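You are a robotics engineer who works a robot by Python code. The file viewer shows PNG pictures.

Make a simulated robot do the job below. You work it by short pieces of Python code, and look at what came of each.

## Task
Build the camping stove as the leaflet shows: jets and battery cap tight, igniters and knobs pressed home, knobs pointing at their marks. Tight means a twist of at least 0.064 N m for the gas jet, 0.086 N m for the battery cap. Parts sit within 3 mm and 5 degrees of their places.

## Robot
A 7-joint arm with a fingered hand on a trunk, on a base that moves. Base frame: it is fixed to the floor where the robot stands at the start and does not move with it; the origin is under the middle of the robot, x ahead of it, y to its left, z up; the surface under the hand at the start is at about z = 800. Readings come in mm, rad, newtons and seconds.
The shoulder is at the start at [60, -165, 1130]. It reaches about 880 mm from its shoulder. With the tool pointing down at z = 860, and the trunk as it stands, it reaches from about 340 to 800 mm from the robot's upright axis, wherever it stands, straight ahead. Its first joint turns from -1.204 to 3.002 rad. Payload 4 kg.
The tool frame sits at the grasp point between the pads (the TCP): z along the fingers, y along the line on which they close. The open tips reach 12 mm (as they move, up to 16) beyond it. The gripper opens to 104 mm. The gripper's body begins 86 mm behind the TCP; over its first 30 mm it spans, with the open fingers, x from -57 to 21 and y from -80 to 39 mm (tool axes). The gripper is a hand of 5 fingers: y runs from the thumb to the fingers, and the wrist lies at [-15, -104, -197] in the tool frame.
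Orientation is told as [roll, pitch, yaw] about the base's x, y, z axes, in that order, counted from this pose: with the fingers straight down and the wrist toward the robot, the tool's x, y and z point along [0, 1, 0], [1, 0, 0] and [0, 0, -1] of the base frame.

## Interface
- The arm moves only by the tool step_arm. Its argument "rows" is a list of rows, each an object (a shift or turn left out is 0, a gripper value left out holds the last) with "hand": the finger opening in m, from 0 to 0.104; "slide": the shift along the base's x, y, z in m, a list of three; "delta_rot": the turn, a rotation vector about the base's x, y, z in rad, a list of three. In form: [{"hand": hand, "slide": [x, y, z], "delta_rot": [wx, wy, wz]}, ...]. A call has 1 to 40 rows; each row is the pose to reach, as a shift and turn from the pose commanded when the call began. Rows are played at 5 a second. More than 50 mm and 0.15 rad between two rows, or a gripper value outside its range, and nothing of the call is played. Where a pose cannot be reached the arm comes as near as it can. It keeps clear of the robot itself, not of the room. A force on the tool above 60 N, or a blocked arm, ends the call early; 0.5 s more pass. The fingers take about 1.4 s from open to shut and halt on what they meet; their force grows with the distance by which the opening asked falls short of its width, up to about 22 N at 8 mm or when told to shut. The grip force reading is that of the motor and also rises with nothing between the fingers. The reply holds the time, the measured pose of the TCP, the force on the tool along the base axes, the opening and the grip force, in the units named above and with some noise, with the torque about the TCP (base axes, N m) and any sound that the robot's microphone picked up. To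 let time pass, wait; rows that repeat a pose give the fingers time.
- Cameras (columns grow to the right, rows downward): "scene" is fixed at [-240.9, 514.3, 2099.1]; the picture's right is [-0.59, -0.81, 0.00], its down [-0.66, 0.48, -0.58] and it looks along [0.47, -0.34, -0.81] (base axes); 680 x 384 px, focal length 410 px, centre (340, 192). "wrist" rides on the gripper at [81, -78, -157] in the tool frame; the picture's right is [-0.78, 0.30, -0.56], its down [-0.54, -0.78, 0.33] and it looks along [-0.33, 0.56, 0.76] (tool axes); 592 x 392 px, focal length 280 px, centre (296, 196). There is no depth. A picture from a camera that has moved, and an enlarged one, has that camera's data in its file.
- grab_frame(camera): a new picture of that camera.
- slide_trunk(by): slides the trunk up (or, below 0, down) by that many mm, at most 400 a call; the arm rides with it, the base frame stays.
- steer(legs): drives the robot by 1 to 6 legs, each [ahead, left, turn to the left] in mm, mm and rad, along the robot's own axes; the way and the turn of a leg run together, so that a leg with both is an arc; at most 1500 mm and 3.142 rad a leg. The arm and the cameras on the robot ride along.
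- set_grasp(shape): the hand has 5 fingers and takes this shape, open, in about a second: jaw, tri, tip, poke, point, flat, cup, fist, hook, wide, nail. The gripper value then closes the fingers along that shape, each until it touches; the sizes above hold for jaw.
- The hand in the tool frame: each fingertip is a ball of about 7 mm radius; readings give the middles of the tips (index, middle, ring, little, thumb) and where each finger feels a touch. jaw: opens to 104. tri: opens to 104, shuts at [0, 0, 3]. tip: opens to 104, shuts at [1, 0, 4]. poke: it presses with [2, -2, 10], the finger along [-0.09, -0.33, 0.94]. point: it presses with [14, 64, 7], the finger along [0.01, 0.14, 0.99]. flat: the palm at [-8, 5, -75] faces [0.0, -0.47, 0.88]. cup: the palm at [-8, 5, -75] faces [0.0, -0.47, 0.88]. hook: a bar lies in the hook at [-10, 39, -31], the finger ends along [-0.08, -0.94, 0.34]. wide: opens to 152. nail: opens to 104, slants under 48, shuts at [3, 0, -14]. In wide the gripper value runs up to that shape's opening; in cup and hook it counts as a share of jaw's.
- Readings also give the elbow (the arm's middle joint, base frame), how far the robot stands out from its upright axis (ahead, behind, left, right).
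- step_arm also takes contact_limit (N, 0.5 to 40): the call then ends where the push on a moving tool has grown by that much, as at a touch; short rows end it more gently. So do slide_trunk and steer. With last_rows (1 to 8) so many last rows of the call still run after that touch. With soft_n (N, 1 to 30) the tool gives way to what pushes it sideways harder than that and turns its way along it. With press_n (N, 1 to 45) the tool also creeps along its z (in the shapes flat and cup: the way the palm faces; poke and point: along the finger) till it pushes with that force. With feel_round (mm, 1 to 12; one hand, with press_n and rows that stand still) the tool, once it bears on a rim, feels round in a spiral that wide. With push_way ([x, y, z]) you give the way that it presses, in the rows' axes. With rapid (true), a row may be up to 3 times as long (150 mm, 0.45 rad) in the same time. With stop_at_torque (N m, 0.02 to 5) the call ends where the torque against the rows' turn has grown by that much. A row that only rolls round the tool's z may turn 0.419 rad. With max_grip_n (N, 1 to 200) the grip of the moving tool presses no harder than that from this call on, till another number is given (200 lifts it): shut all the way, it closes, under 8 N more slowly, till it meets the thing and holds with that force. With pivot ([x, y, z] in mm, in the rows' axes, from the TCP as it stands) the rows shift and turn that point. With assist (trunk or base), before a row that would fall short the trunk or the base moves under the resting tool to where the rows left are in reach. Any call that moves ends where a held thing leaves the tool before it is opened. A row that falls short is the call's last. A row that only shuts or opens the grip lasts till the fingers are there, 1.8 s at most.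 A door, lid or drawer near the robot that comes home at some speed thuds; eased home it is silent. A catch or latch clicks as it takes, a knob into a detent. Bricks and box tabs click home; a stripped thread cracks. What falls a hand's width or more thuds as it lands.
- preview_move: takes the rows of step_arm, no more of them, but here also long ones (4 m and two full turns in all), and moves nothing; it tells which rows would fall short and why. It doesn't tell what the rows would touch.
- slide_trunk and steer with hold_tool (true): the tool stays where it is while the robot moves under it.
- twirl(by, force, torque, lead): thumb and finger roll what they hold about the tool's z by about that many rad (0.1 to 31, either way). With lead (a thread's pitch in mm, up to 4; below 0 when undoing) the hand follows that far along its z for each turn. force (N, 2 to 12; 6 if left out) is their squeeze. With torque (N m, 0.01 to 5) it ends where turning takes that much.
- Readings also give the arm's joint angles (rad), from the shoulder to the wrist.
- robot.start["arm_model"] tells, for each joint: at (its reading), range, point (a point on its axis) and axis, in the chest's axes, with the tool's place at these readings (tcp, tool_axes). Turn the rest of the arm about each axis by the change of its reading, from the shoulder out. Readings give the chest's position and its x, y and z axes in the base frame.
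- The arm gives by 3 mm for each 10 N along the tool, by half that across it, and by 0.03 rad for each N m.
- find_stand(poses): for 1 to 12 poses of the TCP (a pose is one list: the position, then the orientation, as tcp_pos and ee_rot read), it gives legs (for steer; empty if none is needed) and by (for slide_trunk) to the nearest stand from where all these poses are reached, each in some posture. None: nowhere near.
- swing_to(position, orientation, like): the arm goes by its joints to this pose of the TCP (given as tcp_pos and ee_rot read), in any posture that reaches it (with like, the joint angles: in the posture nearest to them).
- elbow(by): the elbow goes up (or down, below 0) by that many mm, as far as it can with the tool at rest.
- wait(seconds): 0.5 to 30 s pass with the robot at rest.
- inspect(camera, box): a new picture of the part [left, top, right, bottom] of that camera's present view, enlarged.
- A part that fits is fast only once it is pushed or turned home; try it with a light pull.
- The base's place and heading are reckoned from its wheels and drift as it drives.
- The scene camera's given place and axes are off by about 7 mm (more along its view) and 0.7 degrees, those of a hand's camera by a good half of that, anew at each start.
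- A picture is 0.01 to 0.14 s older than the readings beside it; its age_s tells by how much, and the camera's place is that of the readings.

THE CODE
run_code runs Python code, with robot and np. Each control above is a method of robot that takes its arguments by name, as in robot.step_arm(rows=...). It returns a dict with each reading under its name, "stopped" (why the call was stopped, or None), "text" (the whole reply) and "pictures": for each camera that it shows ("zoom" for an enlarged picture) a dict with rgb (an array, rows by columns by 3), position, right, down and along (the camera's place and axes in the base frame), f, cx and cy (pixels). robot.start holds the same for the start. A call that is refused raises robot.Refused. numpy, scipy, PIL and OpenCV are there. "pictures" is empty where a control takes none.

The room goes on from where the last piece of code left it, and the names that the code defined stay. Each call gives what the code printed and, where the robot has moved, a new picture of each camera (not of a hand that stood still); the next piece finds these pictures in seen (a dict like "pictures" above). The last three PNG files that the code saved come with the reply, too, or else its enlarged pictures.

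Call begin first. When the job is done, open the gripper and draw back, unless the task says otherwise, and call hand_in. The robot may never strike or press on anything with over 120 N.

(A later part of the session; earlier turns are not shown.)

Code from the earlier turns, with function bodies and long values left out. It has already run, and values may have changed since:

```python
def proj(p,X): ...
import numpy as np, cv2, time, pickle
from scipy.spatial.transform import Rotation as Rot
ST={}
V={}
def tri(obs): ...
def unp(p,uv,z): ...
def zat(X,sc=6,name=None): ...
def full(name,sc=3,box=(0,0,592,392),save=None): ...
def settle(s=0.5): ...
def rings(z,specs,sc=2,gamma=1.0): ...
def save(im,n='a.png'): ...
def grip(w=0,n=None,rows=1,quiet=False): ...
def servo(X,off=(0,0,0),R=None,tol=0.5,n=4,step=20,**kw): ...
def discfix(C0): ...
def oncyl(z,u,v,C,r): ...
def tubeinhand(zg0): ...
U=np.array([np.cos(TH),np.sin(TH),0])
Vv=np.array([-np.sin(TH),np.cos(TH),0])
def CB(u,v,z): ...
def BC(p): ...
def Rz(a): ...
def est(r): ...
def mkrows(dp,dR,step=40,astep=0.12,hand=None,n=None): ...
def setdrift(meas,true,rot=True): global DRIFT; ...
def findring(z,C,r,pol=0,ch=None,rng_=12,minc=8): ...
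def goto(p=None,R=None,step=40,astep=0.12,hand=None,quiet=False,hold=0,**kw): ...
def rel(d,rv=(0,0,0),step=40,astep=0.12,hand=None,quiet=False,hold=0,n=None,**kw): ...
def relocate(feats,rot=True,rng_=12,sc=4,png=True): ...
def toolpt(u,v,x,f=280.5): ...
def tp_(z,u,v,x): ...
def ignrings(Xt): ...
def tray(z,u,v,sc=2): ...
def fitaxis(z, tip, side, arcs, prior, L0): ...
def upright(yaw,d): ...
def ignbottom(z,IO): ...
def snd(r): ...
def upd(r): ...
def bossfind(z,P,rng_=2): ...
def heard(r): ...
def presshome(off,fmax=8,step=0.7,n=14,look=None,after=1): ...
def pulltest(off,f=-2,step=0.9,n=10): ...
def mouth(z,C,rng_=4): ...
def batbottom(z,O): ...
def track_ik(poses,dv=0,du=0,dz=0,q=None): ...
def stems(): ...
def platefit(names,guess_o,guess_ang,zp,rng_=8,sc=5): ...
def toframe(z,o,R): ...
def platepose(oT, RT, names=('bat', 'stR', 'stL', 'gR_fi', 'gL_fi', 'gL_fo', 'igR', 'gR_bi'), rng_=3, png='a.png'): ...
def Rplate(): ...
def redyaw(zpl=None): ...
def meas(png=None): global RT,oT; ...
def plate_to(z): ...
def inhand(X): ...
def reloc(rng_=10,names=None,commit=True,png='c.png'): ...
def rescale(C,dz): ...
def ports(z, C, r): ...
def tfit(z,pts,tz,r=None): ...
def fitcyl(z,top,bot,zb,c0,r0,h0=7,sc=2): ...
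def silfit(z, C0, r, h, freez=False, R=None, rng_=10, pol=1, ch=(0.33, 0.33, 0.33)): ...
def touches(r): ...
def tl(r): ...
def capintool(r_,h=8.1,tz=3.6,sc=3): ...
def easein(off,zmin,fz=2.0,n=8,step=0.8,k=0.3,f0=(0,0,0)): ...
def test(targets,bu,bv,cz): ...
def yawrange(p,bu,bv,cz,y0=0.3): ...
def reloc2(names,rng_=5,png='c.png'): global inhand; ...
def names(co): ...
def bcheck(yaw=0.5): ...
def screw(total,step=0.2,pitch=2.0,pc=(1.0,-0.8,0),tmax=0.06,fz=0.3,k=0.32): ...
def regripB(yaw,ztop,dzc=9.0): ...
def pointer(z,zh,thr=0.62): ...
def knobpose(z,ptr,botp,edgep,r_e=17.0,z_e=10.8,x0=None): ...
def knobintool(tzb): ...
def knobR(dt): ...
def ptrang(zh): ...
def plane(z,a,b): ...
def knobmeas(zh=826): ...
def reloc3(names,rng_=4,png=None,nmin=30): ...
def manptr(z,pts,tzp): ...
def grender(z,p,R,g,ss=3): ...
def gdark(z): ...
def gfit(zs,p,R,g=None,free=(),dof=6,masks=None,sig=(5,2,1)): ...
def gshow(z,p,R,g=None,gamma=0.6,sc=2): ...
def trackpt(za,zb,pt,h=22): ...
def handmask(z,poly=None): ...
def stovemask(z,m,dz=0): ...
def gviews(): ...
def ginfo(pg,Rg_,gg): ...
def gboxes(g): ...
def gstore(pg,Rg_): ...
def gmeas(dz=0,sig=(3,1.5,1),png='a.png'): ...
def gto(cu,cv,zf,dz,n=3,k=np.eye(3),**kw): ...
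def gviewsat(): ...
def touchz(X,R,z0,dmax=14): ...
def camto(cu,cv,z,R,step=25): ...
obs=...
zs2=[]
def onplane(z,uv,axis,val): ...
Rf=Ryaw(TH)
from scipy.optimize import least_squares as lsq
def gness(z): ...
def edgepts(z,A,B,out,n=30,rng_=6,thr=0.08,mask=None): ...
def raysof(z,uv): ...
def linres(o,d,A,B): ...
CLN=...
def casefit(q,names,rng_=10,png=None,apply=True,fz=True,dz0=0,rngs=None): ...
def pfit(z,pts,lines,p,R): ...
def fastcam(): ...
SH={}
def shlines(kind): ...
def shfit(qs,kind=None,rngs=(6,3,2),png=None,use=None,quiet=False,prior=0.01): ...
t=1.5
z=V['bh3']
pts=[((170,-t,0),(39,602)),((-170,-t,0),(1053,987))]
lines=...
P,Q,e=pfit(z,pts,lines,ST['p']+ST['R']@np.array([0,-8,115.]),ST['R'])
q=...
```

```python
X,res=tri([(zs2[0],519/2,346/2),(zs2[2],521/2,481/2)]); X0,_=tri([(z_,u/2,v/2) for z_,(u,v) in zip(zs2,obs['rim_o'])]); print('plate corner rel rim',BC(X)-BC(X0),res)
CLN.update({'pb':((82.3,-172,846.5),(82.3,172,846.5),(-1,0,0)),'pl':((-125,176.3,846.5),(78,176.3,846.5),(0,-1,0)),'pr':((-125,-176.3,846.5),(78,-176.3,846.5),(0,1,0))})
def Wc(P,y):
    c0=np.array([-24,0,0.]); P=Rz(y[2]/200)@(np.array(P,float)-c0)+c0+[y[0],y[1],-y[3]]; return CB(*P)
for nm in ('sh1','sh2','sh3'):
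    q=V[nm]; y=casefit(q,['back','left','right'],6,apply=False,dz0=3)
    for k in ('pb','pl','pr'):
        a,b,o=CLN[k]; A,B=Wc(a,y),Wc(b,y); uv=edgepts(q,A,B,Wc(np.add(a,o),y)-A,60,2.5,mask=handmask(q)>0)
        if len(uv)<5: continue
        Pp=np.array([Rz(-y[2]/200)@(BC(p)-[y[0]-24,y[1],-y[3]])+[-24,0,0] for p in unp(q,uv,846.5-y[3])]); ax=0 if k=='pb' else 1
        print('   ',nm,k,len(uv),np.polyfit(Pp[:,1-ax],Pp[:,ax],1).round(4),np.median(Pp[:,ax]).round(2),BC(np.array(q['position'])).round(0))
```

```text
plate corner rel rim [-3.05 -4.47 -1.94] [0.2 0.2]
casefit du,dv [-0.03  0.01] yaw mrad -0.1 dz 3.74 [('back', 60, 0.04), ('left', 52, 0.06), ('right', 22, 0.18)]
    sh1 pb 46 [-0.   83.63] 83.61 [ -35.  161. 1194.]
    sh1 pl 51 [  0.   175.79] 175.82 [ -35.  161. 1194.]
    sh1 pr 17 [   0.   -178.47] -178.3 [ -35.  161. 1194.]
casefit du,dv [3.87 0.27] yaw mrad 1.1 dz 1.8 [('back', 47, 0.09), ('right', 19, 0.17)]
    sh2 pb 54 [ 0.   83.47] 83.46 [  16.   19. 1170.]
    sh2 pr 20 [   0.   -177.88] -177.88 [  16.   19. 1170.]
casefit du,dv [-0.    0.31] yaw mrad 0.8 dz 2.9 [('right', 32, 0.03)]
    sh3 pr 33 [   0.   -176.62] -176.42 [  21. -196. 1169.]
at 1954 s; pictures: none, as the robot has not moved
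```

```python
CLN.update({'pb':((83.1,-172,848),(83.1,172,848),(-1,0,0)),'pl':((-125,175.7,848),(78,175.7,848),(0,-1,0)),'pr':((-125,-176.9,848),(78,-176.9,848),(0,1,0))})
CY={'y':np.array([0,0,0,3.])}
def toC(X,y=None):
    y=CY['y'] if y is None else y
    return Rz(-y[2]/200)@(BC(X)-[y[0]-24,y[1],-y[3]])+[-24,0,0]
def shmask(q,P,Q,kind,grow=2.0):
    L=170 if kind=='B' else 95
    pts=np.array([P+Q@np.array([sx*(L+grow),sy*1.5,z_]) for sx in(1,-1) for sy in(1,-1) for z_ in (grow,-130 if (kind=='B' or sx>0) else -73)])
    m=np.ones(q['rgb'].shape[:2],np.uint8); cv2.fillConvexPoly(m,np.round(cv2.convexHull(proj(q,pts).astype(np.float32))).astype(np.int32),0); return m>0
def casefit2(q,names,m,rngs=(4,2.5,1.5),sigz=0.1,draw=None):
    y=CY['y'].copy(); y0=y.copy()
    for rr in rngs:
        ob=[]
        for nm in names:
            a,b,o=CLN[nm]; A,B=Wc(a,y),Wc(b,y); uv=edgepts(q,A,B,Wc(np.add(a,o),y)-A,70,rr,mask=m)
            if len(uv): ob.append((nm,uv,*raysof(q,uv)))
        def res(yy): return np.r_[np.concatenate([linres(o,d,Wc(CLN[nm][0],yy),Wc(CLN[nm][1],yy)) for nm,uv,o,d in ob]),(yy[3]-y0[3])*sigz,(yy[:3]-y0[:3])*0.03]
        y=lsq(res,y,loss='cauchy',f_scale=0.25).x
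    print('  case y',y.round(2),[(nm,len(uv),round(float(np.median(np.abs(linres(o,d,Wc(CLN[nm][0],y),Wc(CLN[nm][1],y))))),2)) for nm,uv,o,d in ob])
    if draw is not None:
        for nm,uv,o,d in ob:
            for p in uv: cv2.circle(draw,(int(round(p[0])),int(round(p[1]))),2,(255,255,0),-1)
    CY['y']=y; return y
def shmeas(names,png='a.png',use=None,rngs=(6,3,2),crng=(4,2.5,1.5),prior=0.03):
    q=full('cur',3); P,Q=shfit(q,rngs=rngs,prior=prior,use=use); im=q['rgb'].copy(); kind=SH['kind']
    casefit2(q,names,shmask(q,P,Q,kind,0.5)&(handmask(q)>0),crng,draw=im)
    L=170 if kind=='B' else 95
    print('  corners +',toC(P+Q@np.array([L,0,0])).round(2),' -',toC(P+Q@np.array([-L,0,0])).round(2),' top mid',toC(P+Q@np.array([0,0,-100])).round(2))
    for nm,(a,b,o) in (SH.get('L') or shlines(kind)).items():
        for s_ in np.linspace(0,1,25):
            u,v=proj(q,P+Q@(np.array(a)*(1-s_)+np.array(b)*s_)); cv2.circle(im,(int(round(u)),int(round(v))),1,(255,0,0),-1)
    if png: save(im,png)
    return P,Q
def shto(C,pt,Rbase,tilt,n=2,step=6,**kw):
    y=CY['y']; Qt=Rz(y[2]/200)@Rbase@Rot.from_rotvec([0,np.radians(tilt),0]).as_matrix()
    servo(Wc(C,y),SH['o']+SH['R']@np.array(pt,float),Qt@SH['R'].T,n=n,tol=0.4,step=step,**kw)
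shto((89.2,167.5,866),(170,0,0),Rf,-4,contact_limit=2)
r=settle(); tl(r); P,Q=shmeas(['pb','pl','pr','left','right'],crng=(7,4,2))
```

```text
servo 1 err [-0.27 -0.15  0.83] rot [1.14 1.07 3.18] mrad
1957.1 991.0 [0.05, -0.11, -2.18] 0.0 9.1 [[9.1, -0.5, 3.9], [-9.1, -0.4, 2.8], [1.5, -3.4, 3.1]] [[8.2, 4.0, 4.4], [-8.8, 4.9, 4.0], [0.2, -8.9, 3.3]]
shield tool [  0.43 -12.69 115.49] deg [ 5.84  0.5  -2.64] [('bot', 5, 0.04), ('endP', 25, 0.0), ('endM', 31, 0.03), ('top', 10, 0.07)]
  case y [ 4.49 -0.98  0.11  3.65] [('pb', 70, 0.02), ('pr', 20, 0.03), ('right', 18, 0.14)]
  corners + [ 86.33 167.63 871.12]  - [  78.37 -171.95  886.02]  top mid [ 83.9    2.19 978.47]
at 1957 s; pictures: scene, wrist, a.png
```

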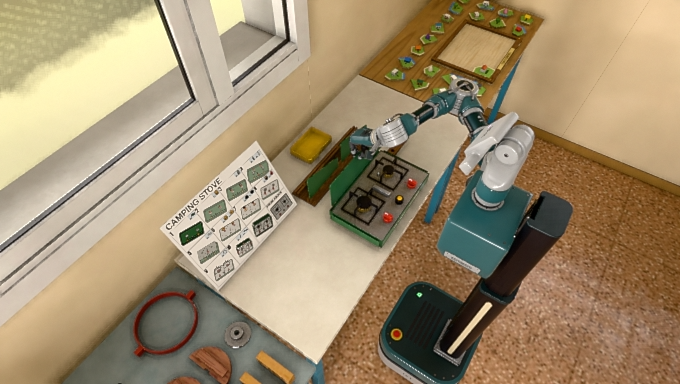

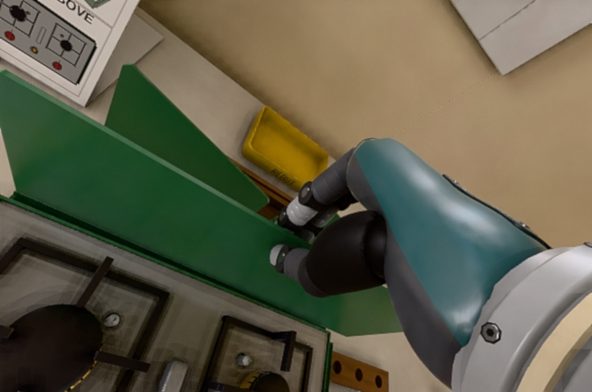

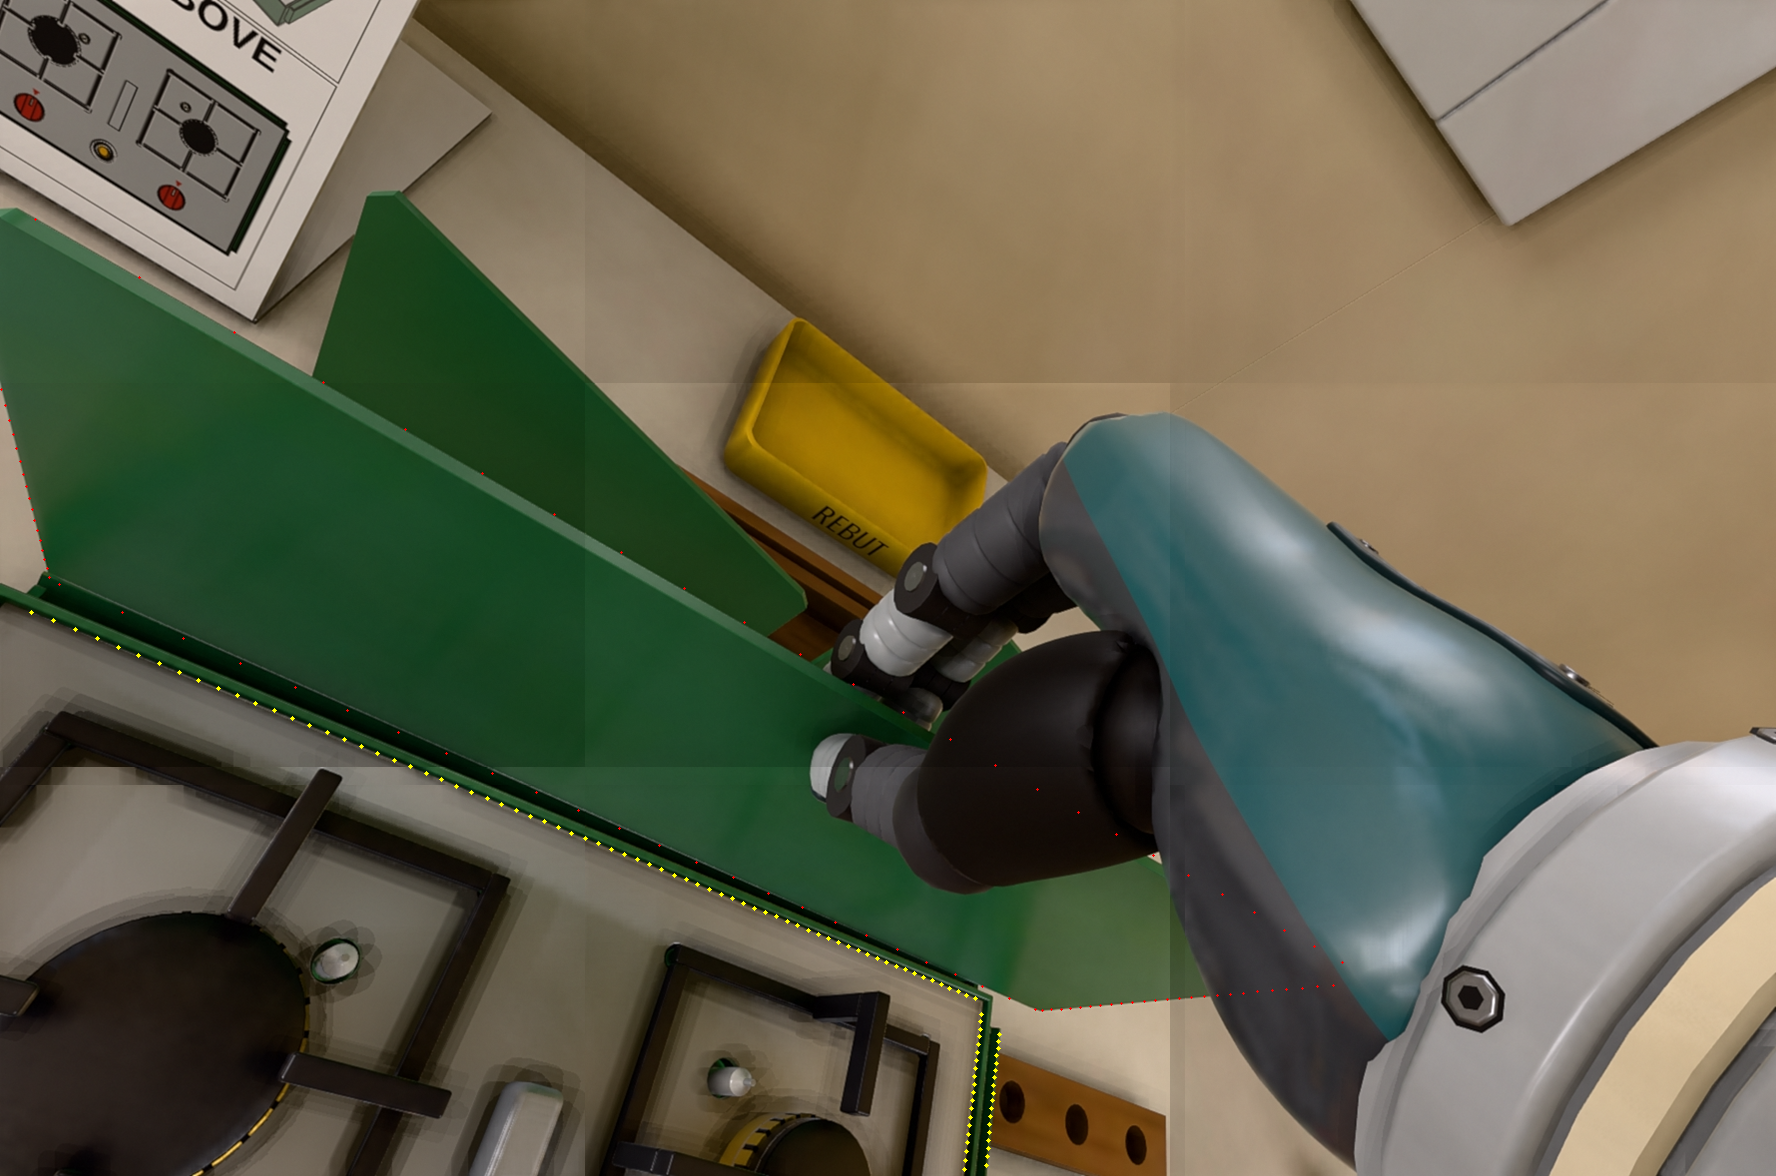

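```python
def endview(P,Q,sx,slot,sc=6,gamma=0.5):
    L=170 if SH['kind']=='B' else 95; X=P+Q@np.array([sx*L,0,4.]); z=zat(X,sc)
    if z is None: return np.zeros((392,592,3),np.uint8)
    im=rings(z,[],1,gamma).copy()
    for m in [(sx*L,-1.5,0),(sx*L,-1.5,-10),(sx*(L-10),-1.5,0)]:
        u,v=proj(z,P+Q@np.array(m,float)); cv2.circle(im,(int(round(u)),int(round(v))),2,(255,0,0),-1)
    for C in slot:
        u,v=proj(z,Wc(C,CY['y'])); cv2.circle(im,(int(round(u)),int(round(v))),2,(255,255,0),-1)
    V['end%+d'%sx]=z; return im
BSL=lambda s:[(93.6,s*174.3,848.5),(86,s*180,850),(90.4,s*171.3,846.5),(86,s*160,850)]
shto((89.2,167.5,860),(170,0,0),Rf,-4,contact_limit=2)
r=settle(); tl(r); P,Q=shmeas(['pb','pl','pr','left','right'],png=None)
save(np.vstack([cv2.resize(endview(P,Q,1,BSL(1)),None,fx=1.6,fy=1.6),cv2.resize(endview(P,Q,-1,BSL(-1)),None,fx=1.6,fy=1.6)]),'a.png')
```

```text
servo 1 err [0.31 0.9  1.69] rot [-0.32 -3.16  1.95] mrad
1960.0 983.1 [-0.24, 0.12, -2.19] 0.0 9.1 [[8.1, 0.2, 2.9], [-8.5, 0.5, 3.3], [0.6, -2.9, 3.6]] [[8.8, 4.5, 3.4], [-8.8, 5.8, 3.3], [-0.3, -8.5, 2.9]]
shield tool [  6.44 -11.19 115.81] deg [ 5.28  1.57 -1.93] [('bot', 33, 0.04), ('endP', 18, 0.16), ('endM', 34, 0.04), ('top', 10, 0.05)]
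  case y [ 4.29 -1.34  0.12  3.7 ] [('pb', 70, 0.05), ('pr', 16, 0.02), ('right', 6, 0.07)]
  corners + [ 93.16 173.24 861.88]  - [  88.68 -166.32  878.68]  top mid [ 89.98   8.41 970.15]
at 1960 s; pictures: scene, wrist, a.png
```

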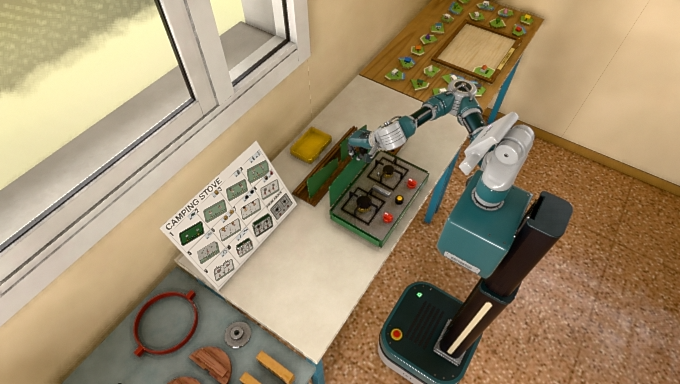

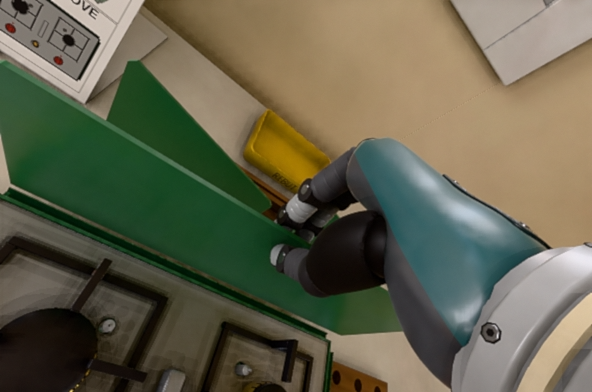

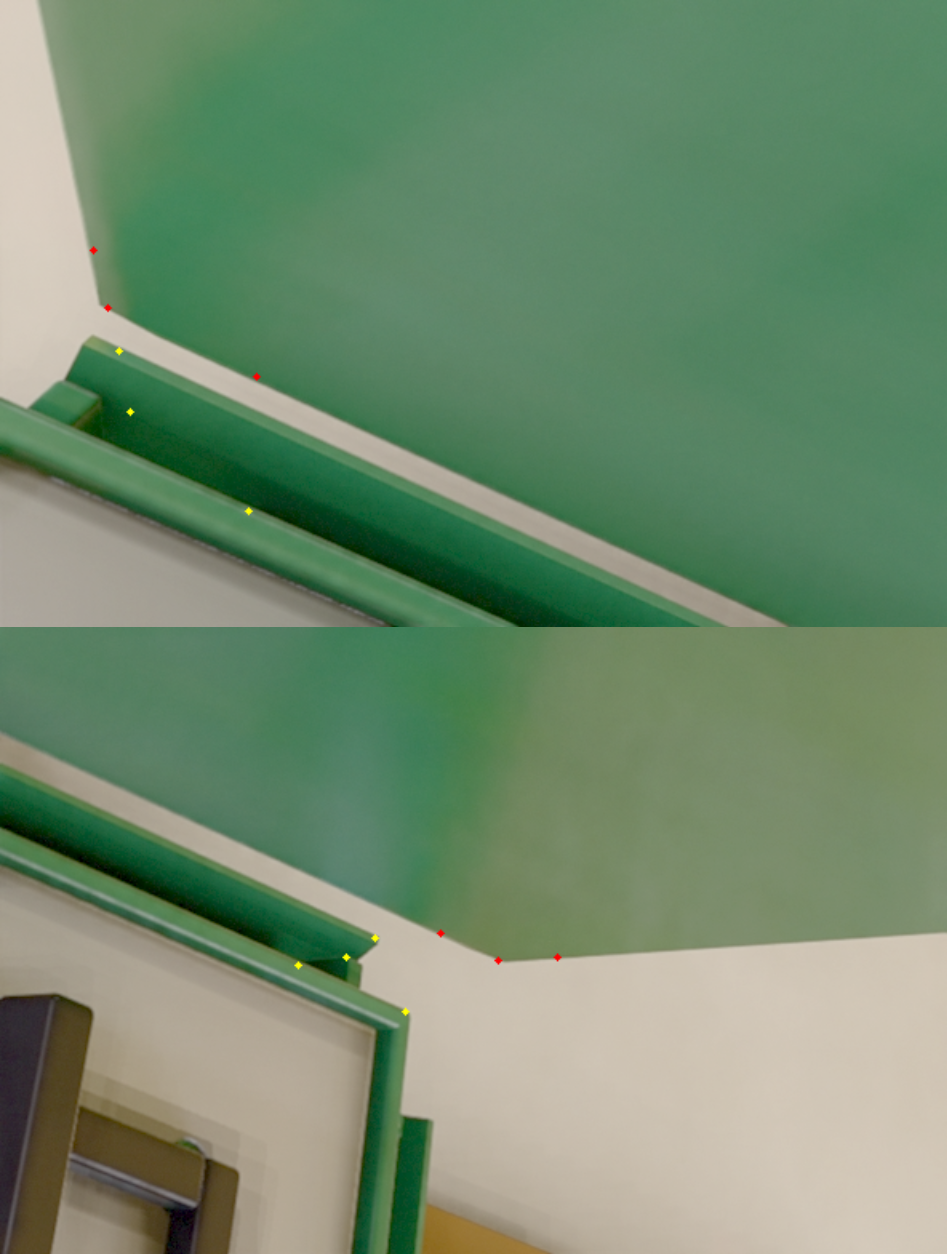

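```python
def ptfit(pp_,lines=[]):
    def res(y):
        o=[]
        for z,uv,C in pp_:
            c,d=raysof(z,np.array([uv],float)); o+=list(np.cross(Wc(C,y)-c,d[0]))
        return np.r_[o,(y-CY['y'])*0.01]
    s=lsq(res,CY['y']); print('ptfit',s.x.round(2),s.fun[:-4].round(2)); return s.x
y=ptfit([(V['end+1'],(93/1.6,335/1.6),(93.6,174.3,848.5)),(V['end-1'],(379/1.6,313/1.6),(93.6,-174.3,848.5)),(V['end-1'],(410/1.6,388/1.6),(86,-180,850)),(V['end+1'],(101/1.6,398/1.6),(90.4,171.3,846.5))])
CY['y']=y
print(toC(P+Q@np.array([170,0,0])),toC(P+Q@np.array([-170,0,0])))
_cf2=casefit2
def shmeas2(names,use=None,sigz=3,rngs=(6,3,2),prior=0.03):
    q=full('cur',3); P,Q=shfit(q,rngs=rngs,prior=prior,use=use); kind=SH['kind']
    casefit2(q,names,shmask(q,P,Q,kind,0.5)&(handmask(q)>0),(3,2,1.5),sigz=sigz)
    L=170 if kind=='B' else 95
    a,b=toC(P+Q@np.array([L,0,0])),toC(P+Q@np.array([-L,0,0]))
    print('  corners +',a.round(2),' -',b.round(2),' top mid',toC(P+Q@np.array([0,0,-100])).round(2)); return P,Q,a,b
for i in range(2):
    shto((89,165,857),(170,0,0),Rf,-4,n=1,step=4); P,Q,a,b=shmeas2(['pb','pr','right'])
save(np.vstack([cv2.resize(endview(P,Q,1,BSL(1)),None,fx=1.6,fy=1.6),cv2.resize(endview(P,Q,-1,BSL(-1)),None,fx=1.6,fy=1.6)]),'a.png')
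```

```text
ptfit [ 3.55  0.07 -0.01  1.43] [ 0.02 -0.14 -0.05 -0.01 -0.01 -0.    0.02  0.01  0.   -0.02  0.14  0.05]
[ 93.79 171.91 859.6 ] [  89.52 -167.65  876.4 ]
servo 0 err [-0.89 -1.22 -2.42] rot [-6.32  4.82 -2.22] mrad
shield tool [  3.74  -9.94 118.24] deg [ 5.17  1.84 -1.94] [('bot', 29, 0.03), ('endM', 33, 0.02), ('top', 11, 0.03)]
  case y [4.33 0.53 0.01 1.43] [('pb', 69, 0.04), ('pr', 16, 0.04), ('right', 10, 0.13)]
  corners + [ 90.82 162.47 858.17]  - [  91.53 -176.9   878.87]  top mid [ 90.3   -1.13 968.33]
servo 0 err [1.43 1.12 2.41] rot [ 6.63 -0.93 -3.84] mrad
shield tool [  5.4  -10.44 116.1 ] deg [ 4.93  1.14 -2.22] [('bot', 16, 0.02), ('endP', 13, 0.11), ('endM', 30, 0.03), ('top', 12, 0.07)]
  case y [3.59 2.09 0.23 1.43] [('pb', 69, 0.04), ('pr', 17, 0.04), ('right', 11, 0.11)]
  corners + [ 86.83 164.47 854.39]  - [  89.31 -174.2   884.31]  top mid [ 87.97   3.94 968.96]
at 1962 s; pictures: scene, wrist, a.png
```

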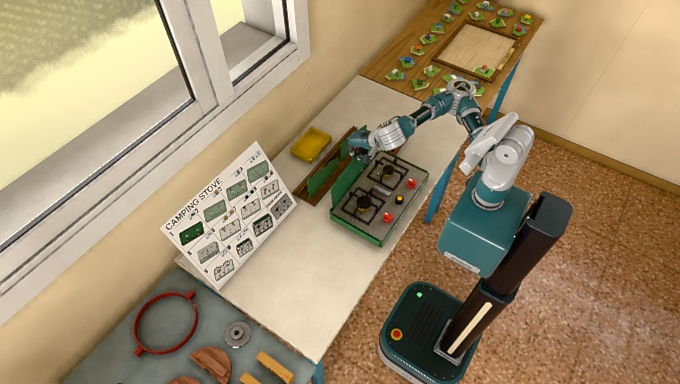

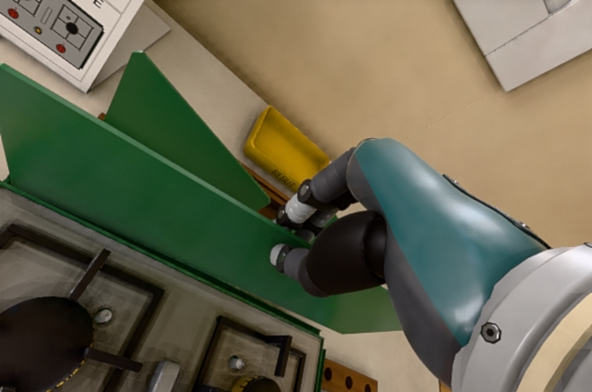

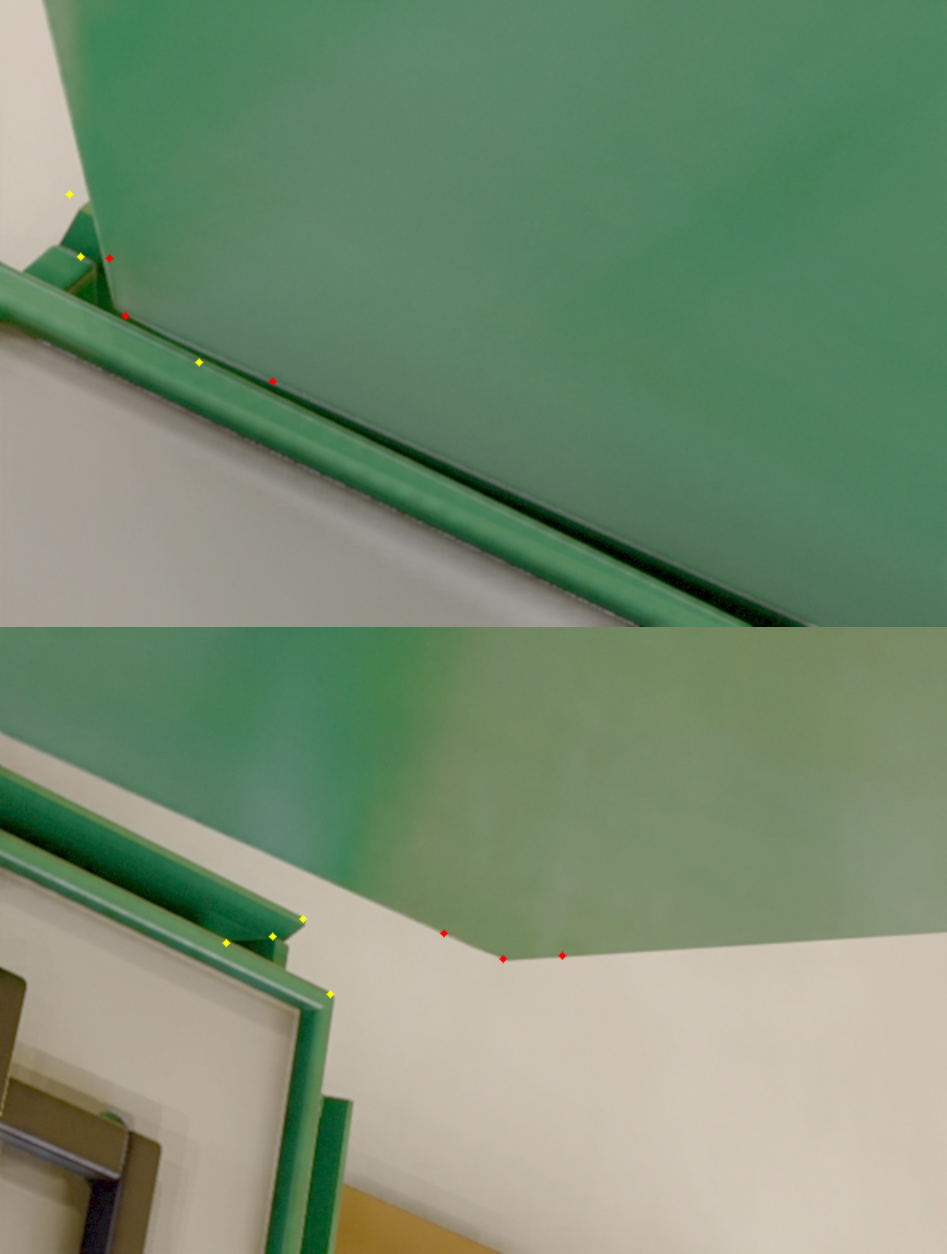

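```python
def ends(P,Q,S,png='a.png'):
    save(np.vstack([cv2.resize(endview(P,Q,1,S(1)),None,fx=1.6,fy=1.6),cv2.resize(endview(P,Q,-1,S(-1)),None,fx=1.6,fy=1.6)]),png)
rel(U*2.0,quiet=True); settle(); P,Q,a,b=shmeas2(['pb','pr','right']); ends(P,Q,BSL)
```

```text
shield tool [  5.91  -9.65 116.21] deg [ 4.54  1.18 -2.01] [('bot', 28, 0.01), ('endP', 15, 0.14), ('endM', 31, 0.04), ('top', 8, 0.03)]
  case y [ 3.92  0.97 -0.12  1.43] [('pb', 69, 0.03), ('pr', 17, 0.03), ('right', 10, 0.08)]
  corners + [ 90.3  165.49 854.74]  - [  91.57 -173.17  884.88]  top mid [ 90.22   5.02 969.41]
at 1963 s; pictures: scene, wrist, a.png
```

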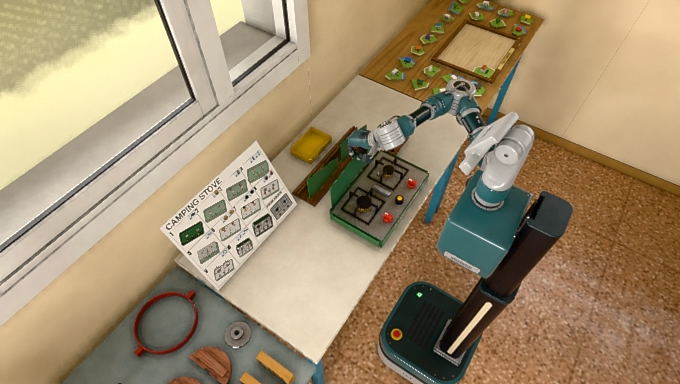

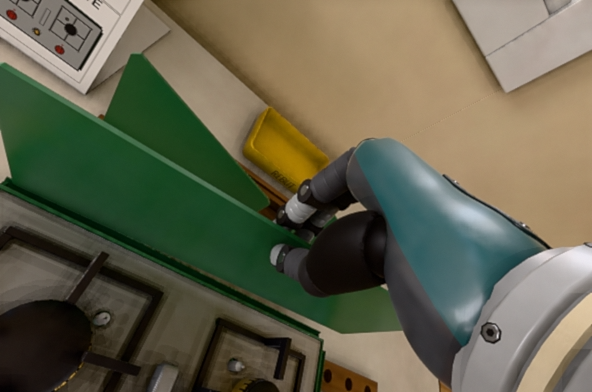

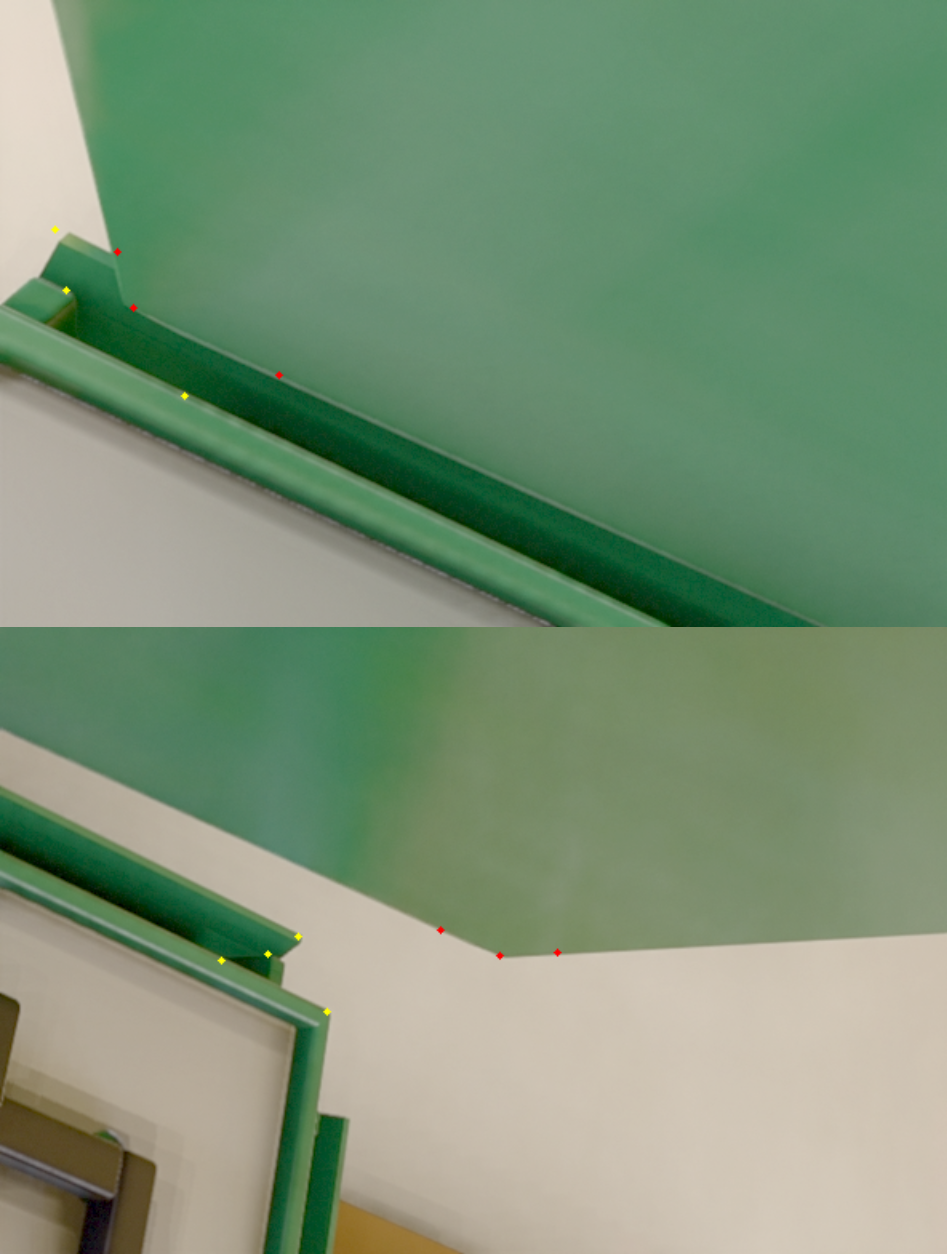

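```python
rel(-U*1.0+[0,0,-11],step=2.5,quiet=True); r=settle(); tl(r); print(r['torque']); P,Q,a,b=shmeas2(['pb','pr','right']); ends(P,Q,BSL)
```

```text
1965.2 973.4 [-0.29, -0.25, -2.15] 0.0 9.1 [[8.5, 0.2, 3.9], [-8.2, -0.8, 3.8], [1.2, -2.2, 2.8]] [[8.8, 4.5, 3.4], [-8.5, 5.4, 4.0], [0.8, -8.4, 3.0]]
[-0.01, -0.04, 0.0]
shield tool [  1.4  -12.48 114.56] deg [ 5.54  2.86 -2.88] [('bot', 11, 0.25), ('endP', 16, 0.13), ('endM', 32, 0.02), ('top', 11, 0.14)]
  case y [ 3.61  0.78 -0.12  1.43] [('pb', 56, 0.05), ('pr', 17, 0.01), ('right', 9, 0.14)]
  corners + [ 83.44 161.63 849.89]  - [  90.02 -177.69  870.3 ]  top mid [ 87.77  -2.01 959.91]
at 1965 s; pictures: scene, wrist, a.png
```

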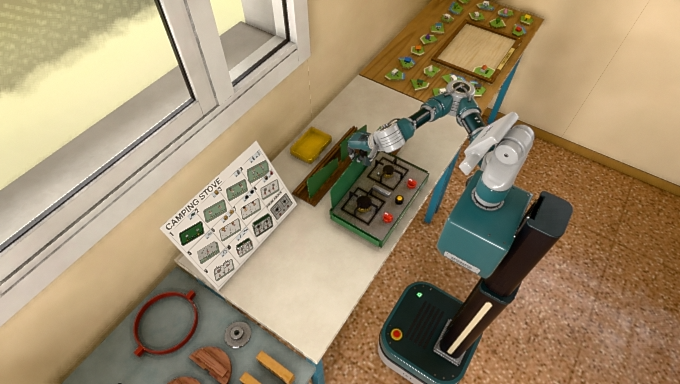

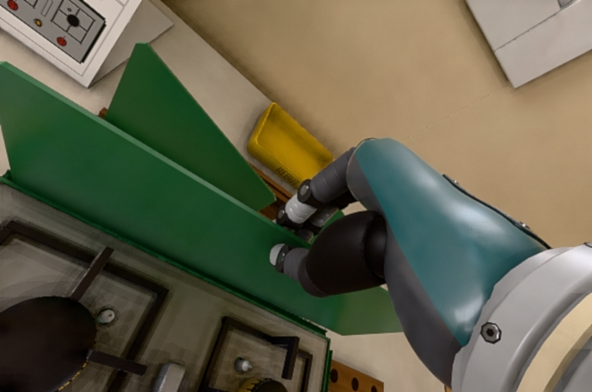

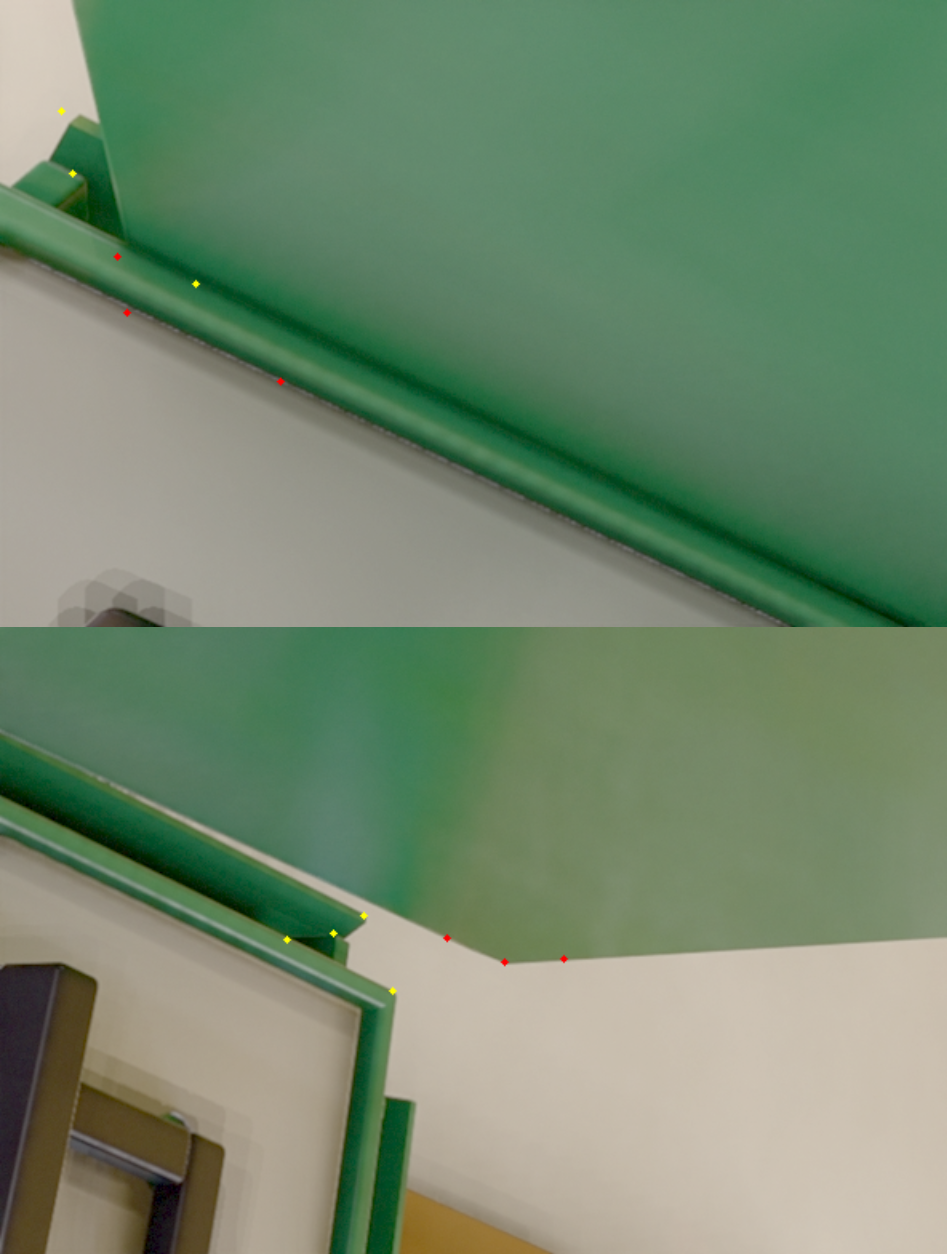

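```python
SH.update(o=np.array([5.91,-9.65,116.21]),R=Rot.from_rotvec(np.radians([4.54,1.18,-2.01])).as_matrix())
SH['L']=shlines('B'); SH['L']['bot']=((-150,-1.5,0),(-168,-1.5,0),(0,0,1)); SH['L']['endP']=((170,-1.5,-25),(170,-1.5,-122),(1,0,0))
rel(Vv*4.0+[0,0,-7],step=2,quiet=True); r=settle(); tl(r); print(r['torque']); P,Q,a,b=shmeas2(['pb','pr','right'],rngs=(4,2.5,2),prior=0.1); ends(P,Q,BSL)
```

```text
1966.9 966.9 [-0.45, 0.09, -2.53] 0.0 9.0 [[9.2, 0.0, 3.8], [-8.4, 0.5, 2.8], [1.2, -3.0, 3.0]] [[8.8, 4.5, 3.4], [-8.5, 5.4, 4.0], [0.8, -8.4, 3.0]]
[0.04, 0.0, 0.03]
shield tool [  3.36 -11.51 115.53] deg [ 5.23  1.55 -1.84] [('bot', 38, 0.01), ('endP', 21, 0.01), ('endM', 33, 0.03), ('top', 12, 0.07)]
  case y [4.13 0.99 0.31 1.43] [('pb', 53, 0.1), ('pr', 16, 0.01), ('right', 8, 0.08)]
  corners + [ 88.18 167.42 838.61]  - [  88.3  -171.44  866.44]  top mid [ 88.61   6.17 952.19]
at 1967 s; pictures: scene, wrist, a.png
```

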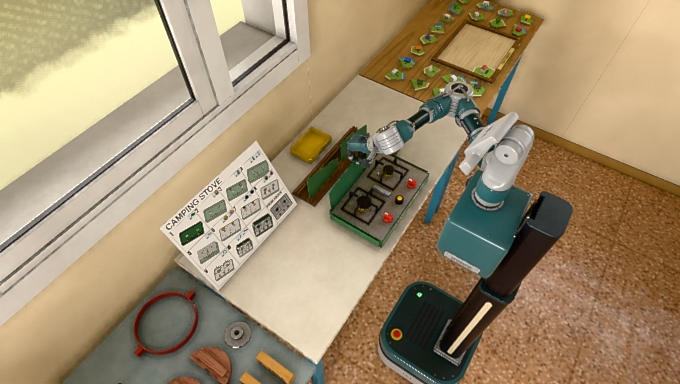

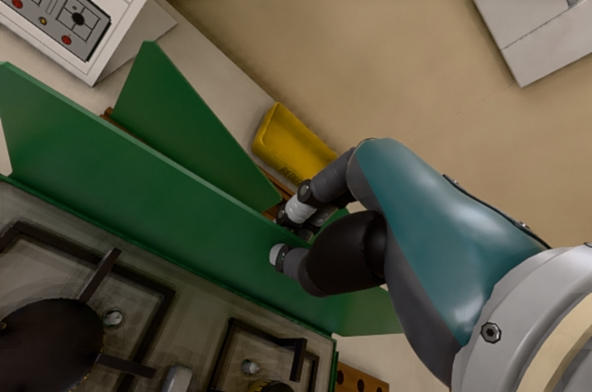

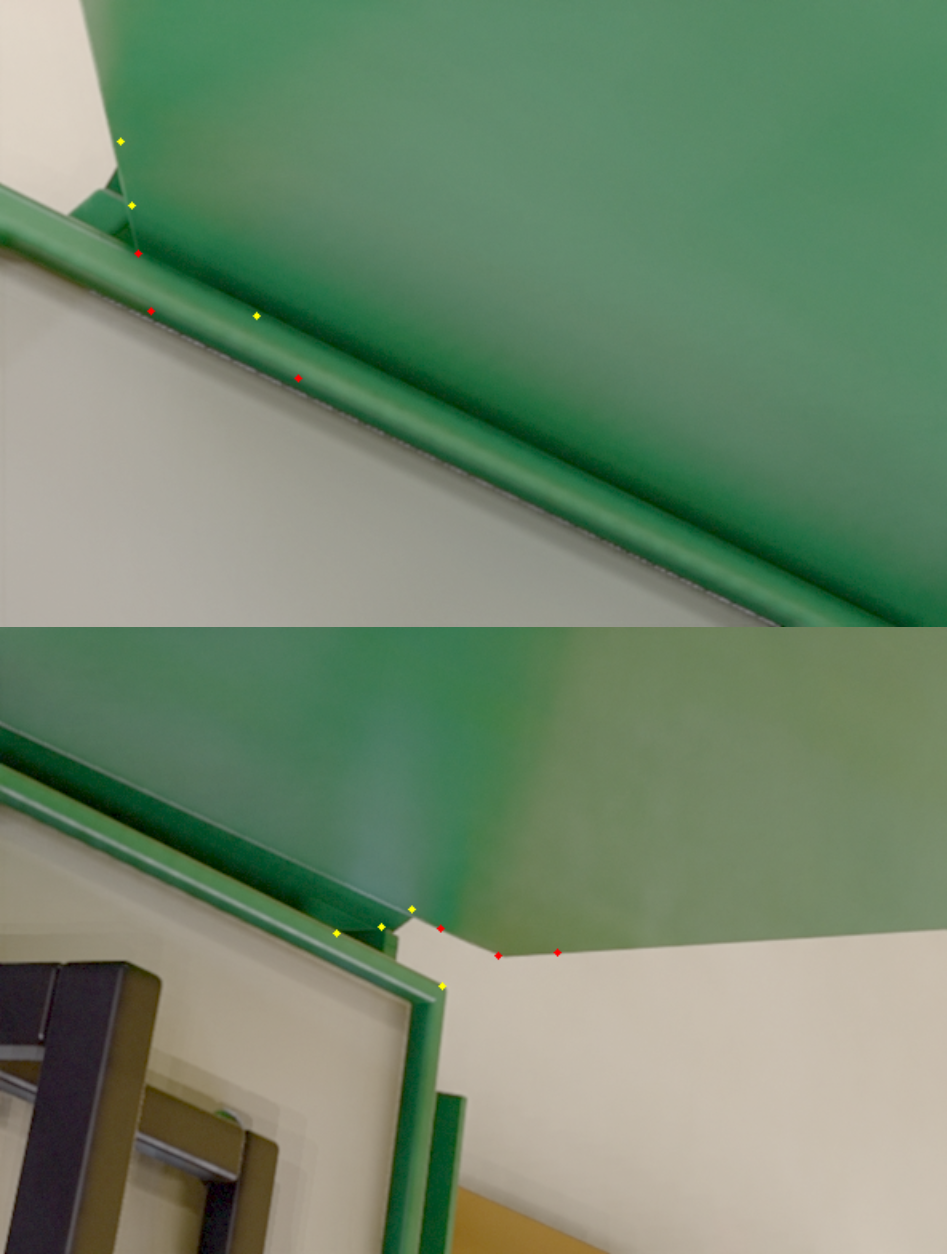

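```python
pv=(P+Q@np.array([170,0,0]))-ST['p']
rel(Vv*2.5,quiet=True)
rel((0,0,0),U*np.radians(2.2),n=5,quiet=True,pivot=[float(x) for x in pv]); r=settle(); tl(r); print(r['torque']); P,Q,a,b=shmeas2(['pb','pr','right'],rngs=(4,2.5,2),prior=0.1); ends(P,Q,BSL)
```

```text
1969.4 960.2 [-0.14, 0.03, -2.46] 0.0 8.9 [[8.1, 0.3, 4.1], [-7.9, 0.4, 2.5], [1.4, -3.3, 3.5]] [[8.8, 4.5, 3.4], [-8.5, 5.4, 4.0], [0.8, -8.4, 3.0]]
[0.02, -0.01, -0.02]
shield tool [  3.17 -12.16 116.52] deg [ 5.6  1.1 -1.6] [('endP', 23, 0.01), ('endM', 34, 0.02), ('top', 10, 0.02)]
  case y [3.42 2.05 0.5  1.43] [('pb', 48, 0.11), ('pr', 15, 0.02), ('right', 9, 0.11)]
  corners + [ 88.95 168.72 836.2 ]  - [  87.67 -170.87  852.81]  top mid [ 89.77   3.8  944.37]
at 1969 s; pictures: scene, wrist, a.png
```

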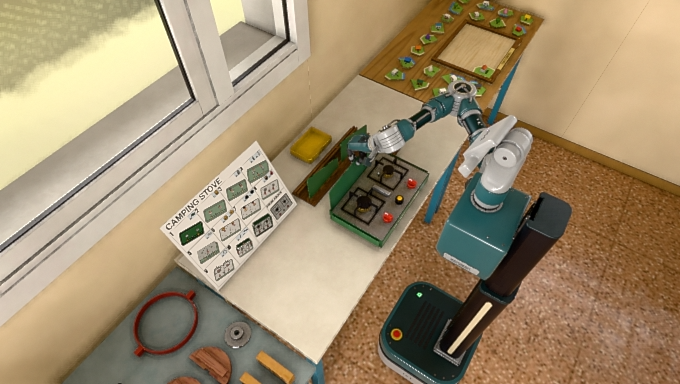

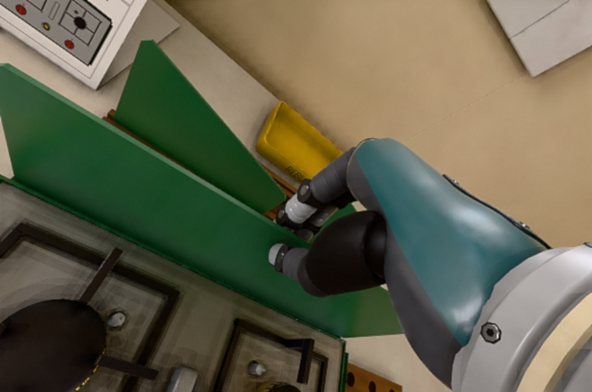

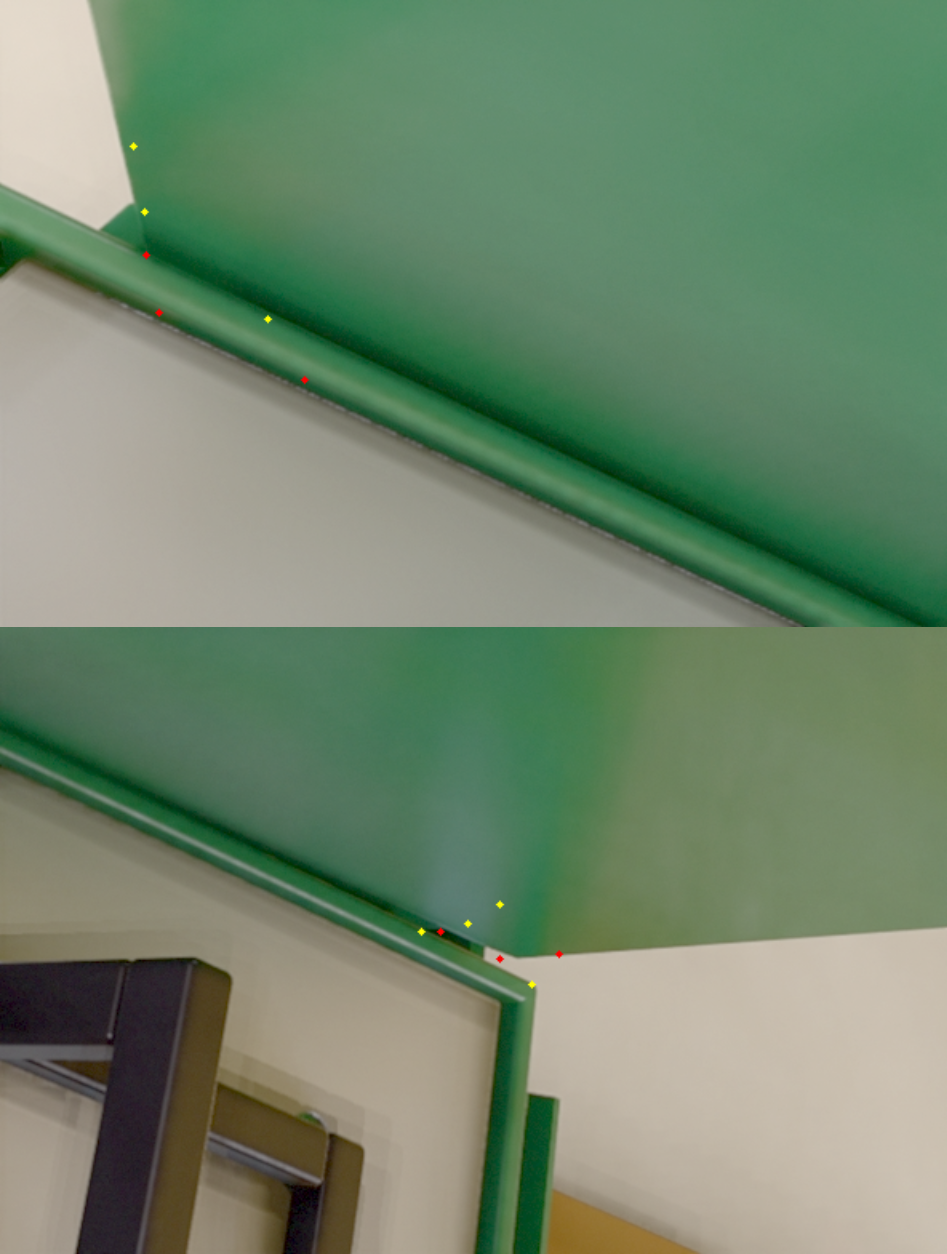

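```python
pv=(P+Q@np.array([170,0,0]))-ST['p']
rel((0,0,-3),U*np.radians(2.0),n=6,quiet=True,pivot=[float(x) for x in pv]); r=settle(); tl(r); print(r['torque']); P,Q,a,b=shmeas2(['pb','pr','right'],rngs=(4,2.5,2),prior=0.1,use=['endP','endM','top']); ends(P,Q,BSL)
```

```text
1971.3 953.0 [0.29, 0.5, -1.75] 0.0 9.0 [[8.6, -0.2, 4.2], [-10.7, 1.0, 2.5], [0.8, -2.9, 2.9]] [[8.6, 5.2, 5.3], [-9.0, 5.7, 3.7], [1.1, -7.7, 2.0]]
[0.01, -0.03, 0.03]
shield tool [ -1.45 -10.34 117.  ] deg [ 4.85 -0.94 -2.15] [('endP', 25, 0.01), ('endM', 29, 0.01), ('top', 25, 0.02)]
  case y [ 4.28  0.96 -0.22  1.43] [('pb', 18, 0.1), ('pr', 16, 0.02), ('right', 11, 0.13)]
  corners + [ 88.69 164.74 828.04]  - [  87.97 -174.77  846.24]  top mid [ 88.03   0.34 937.  ]
at 1971 s; pictures: scene, wrist, a.png
```

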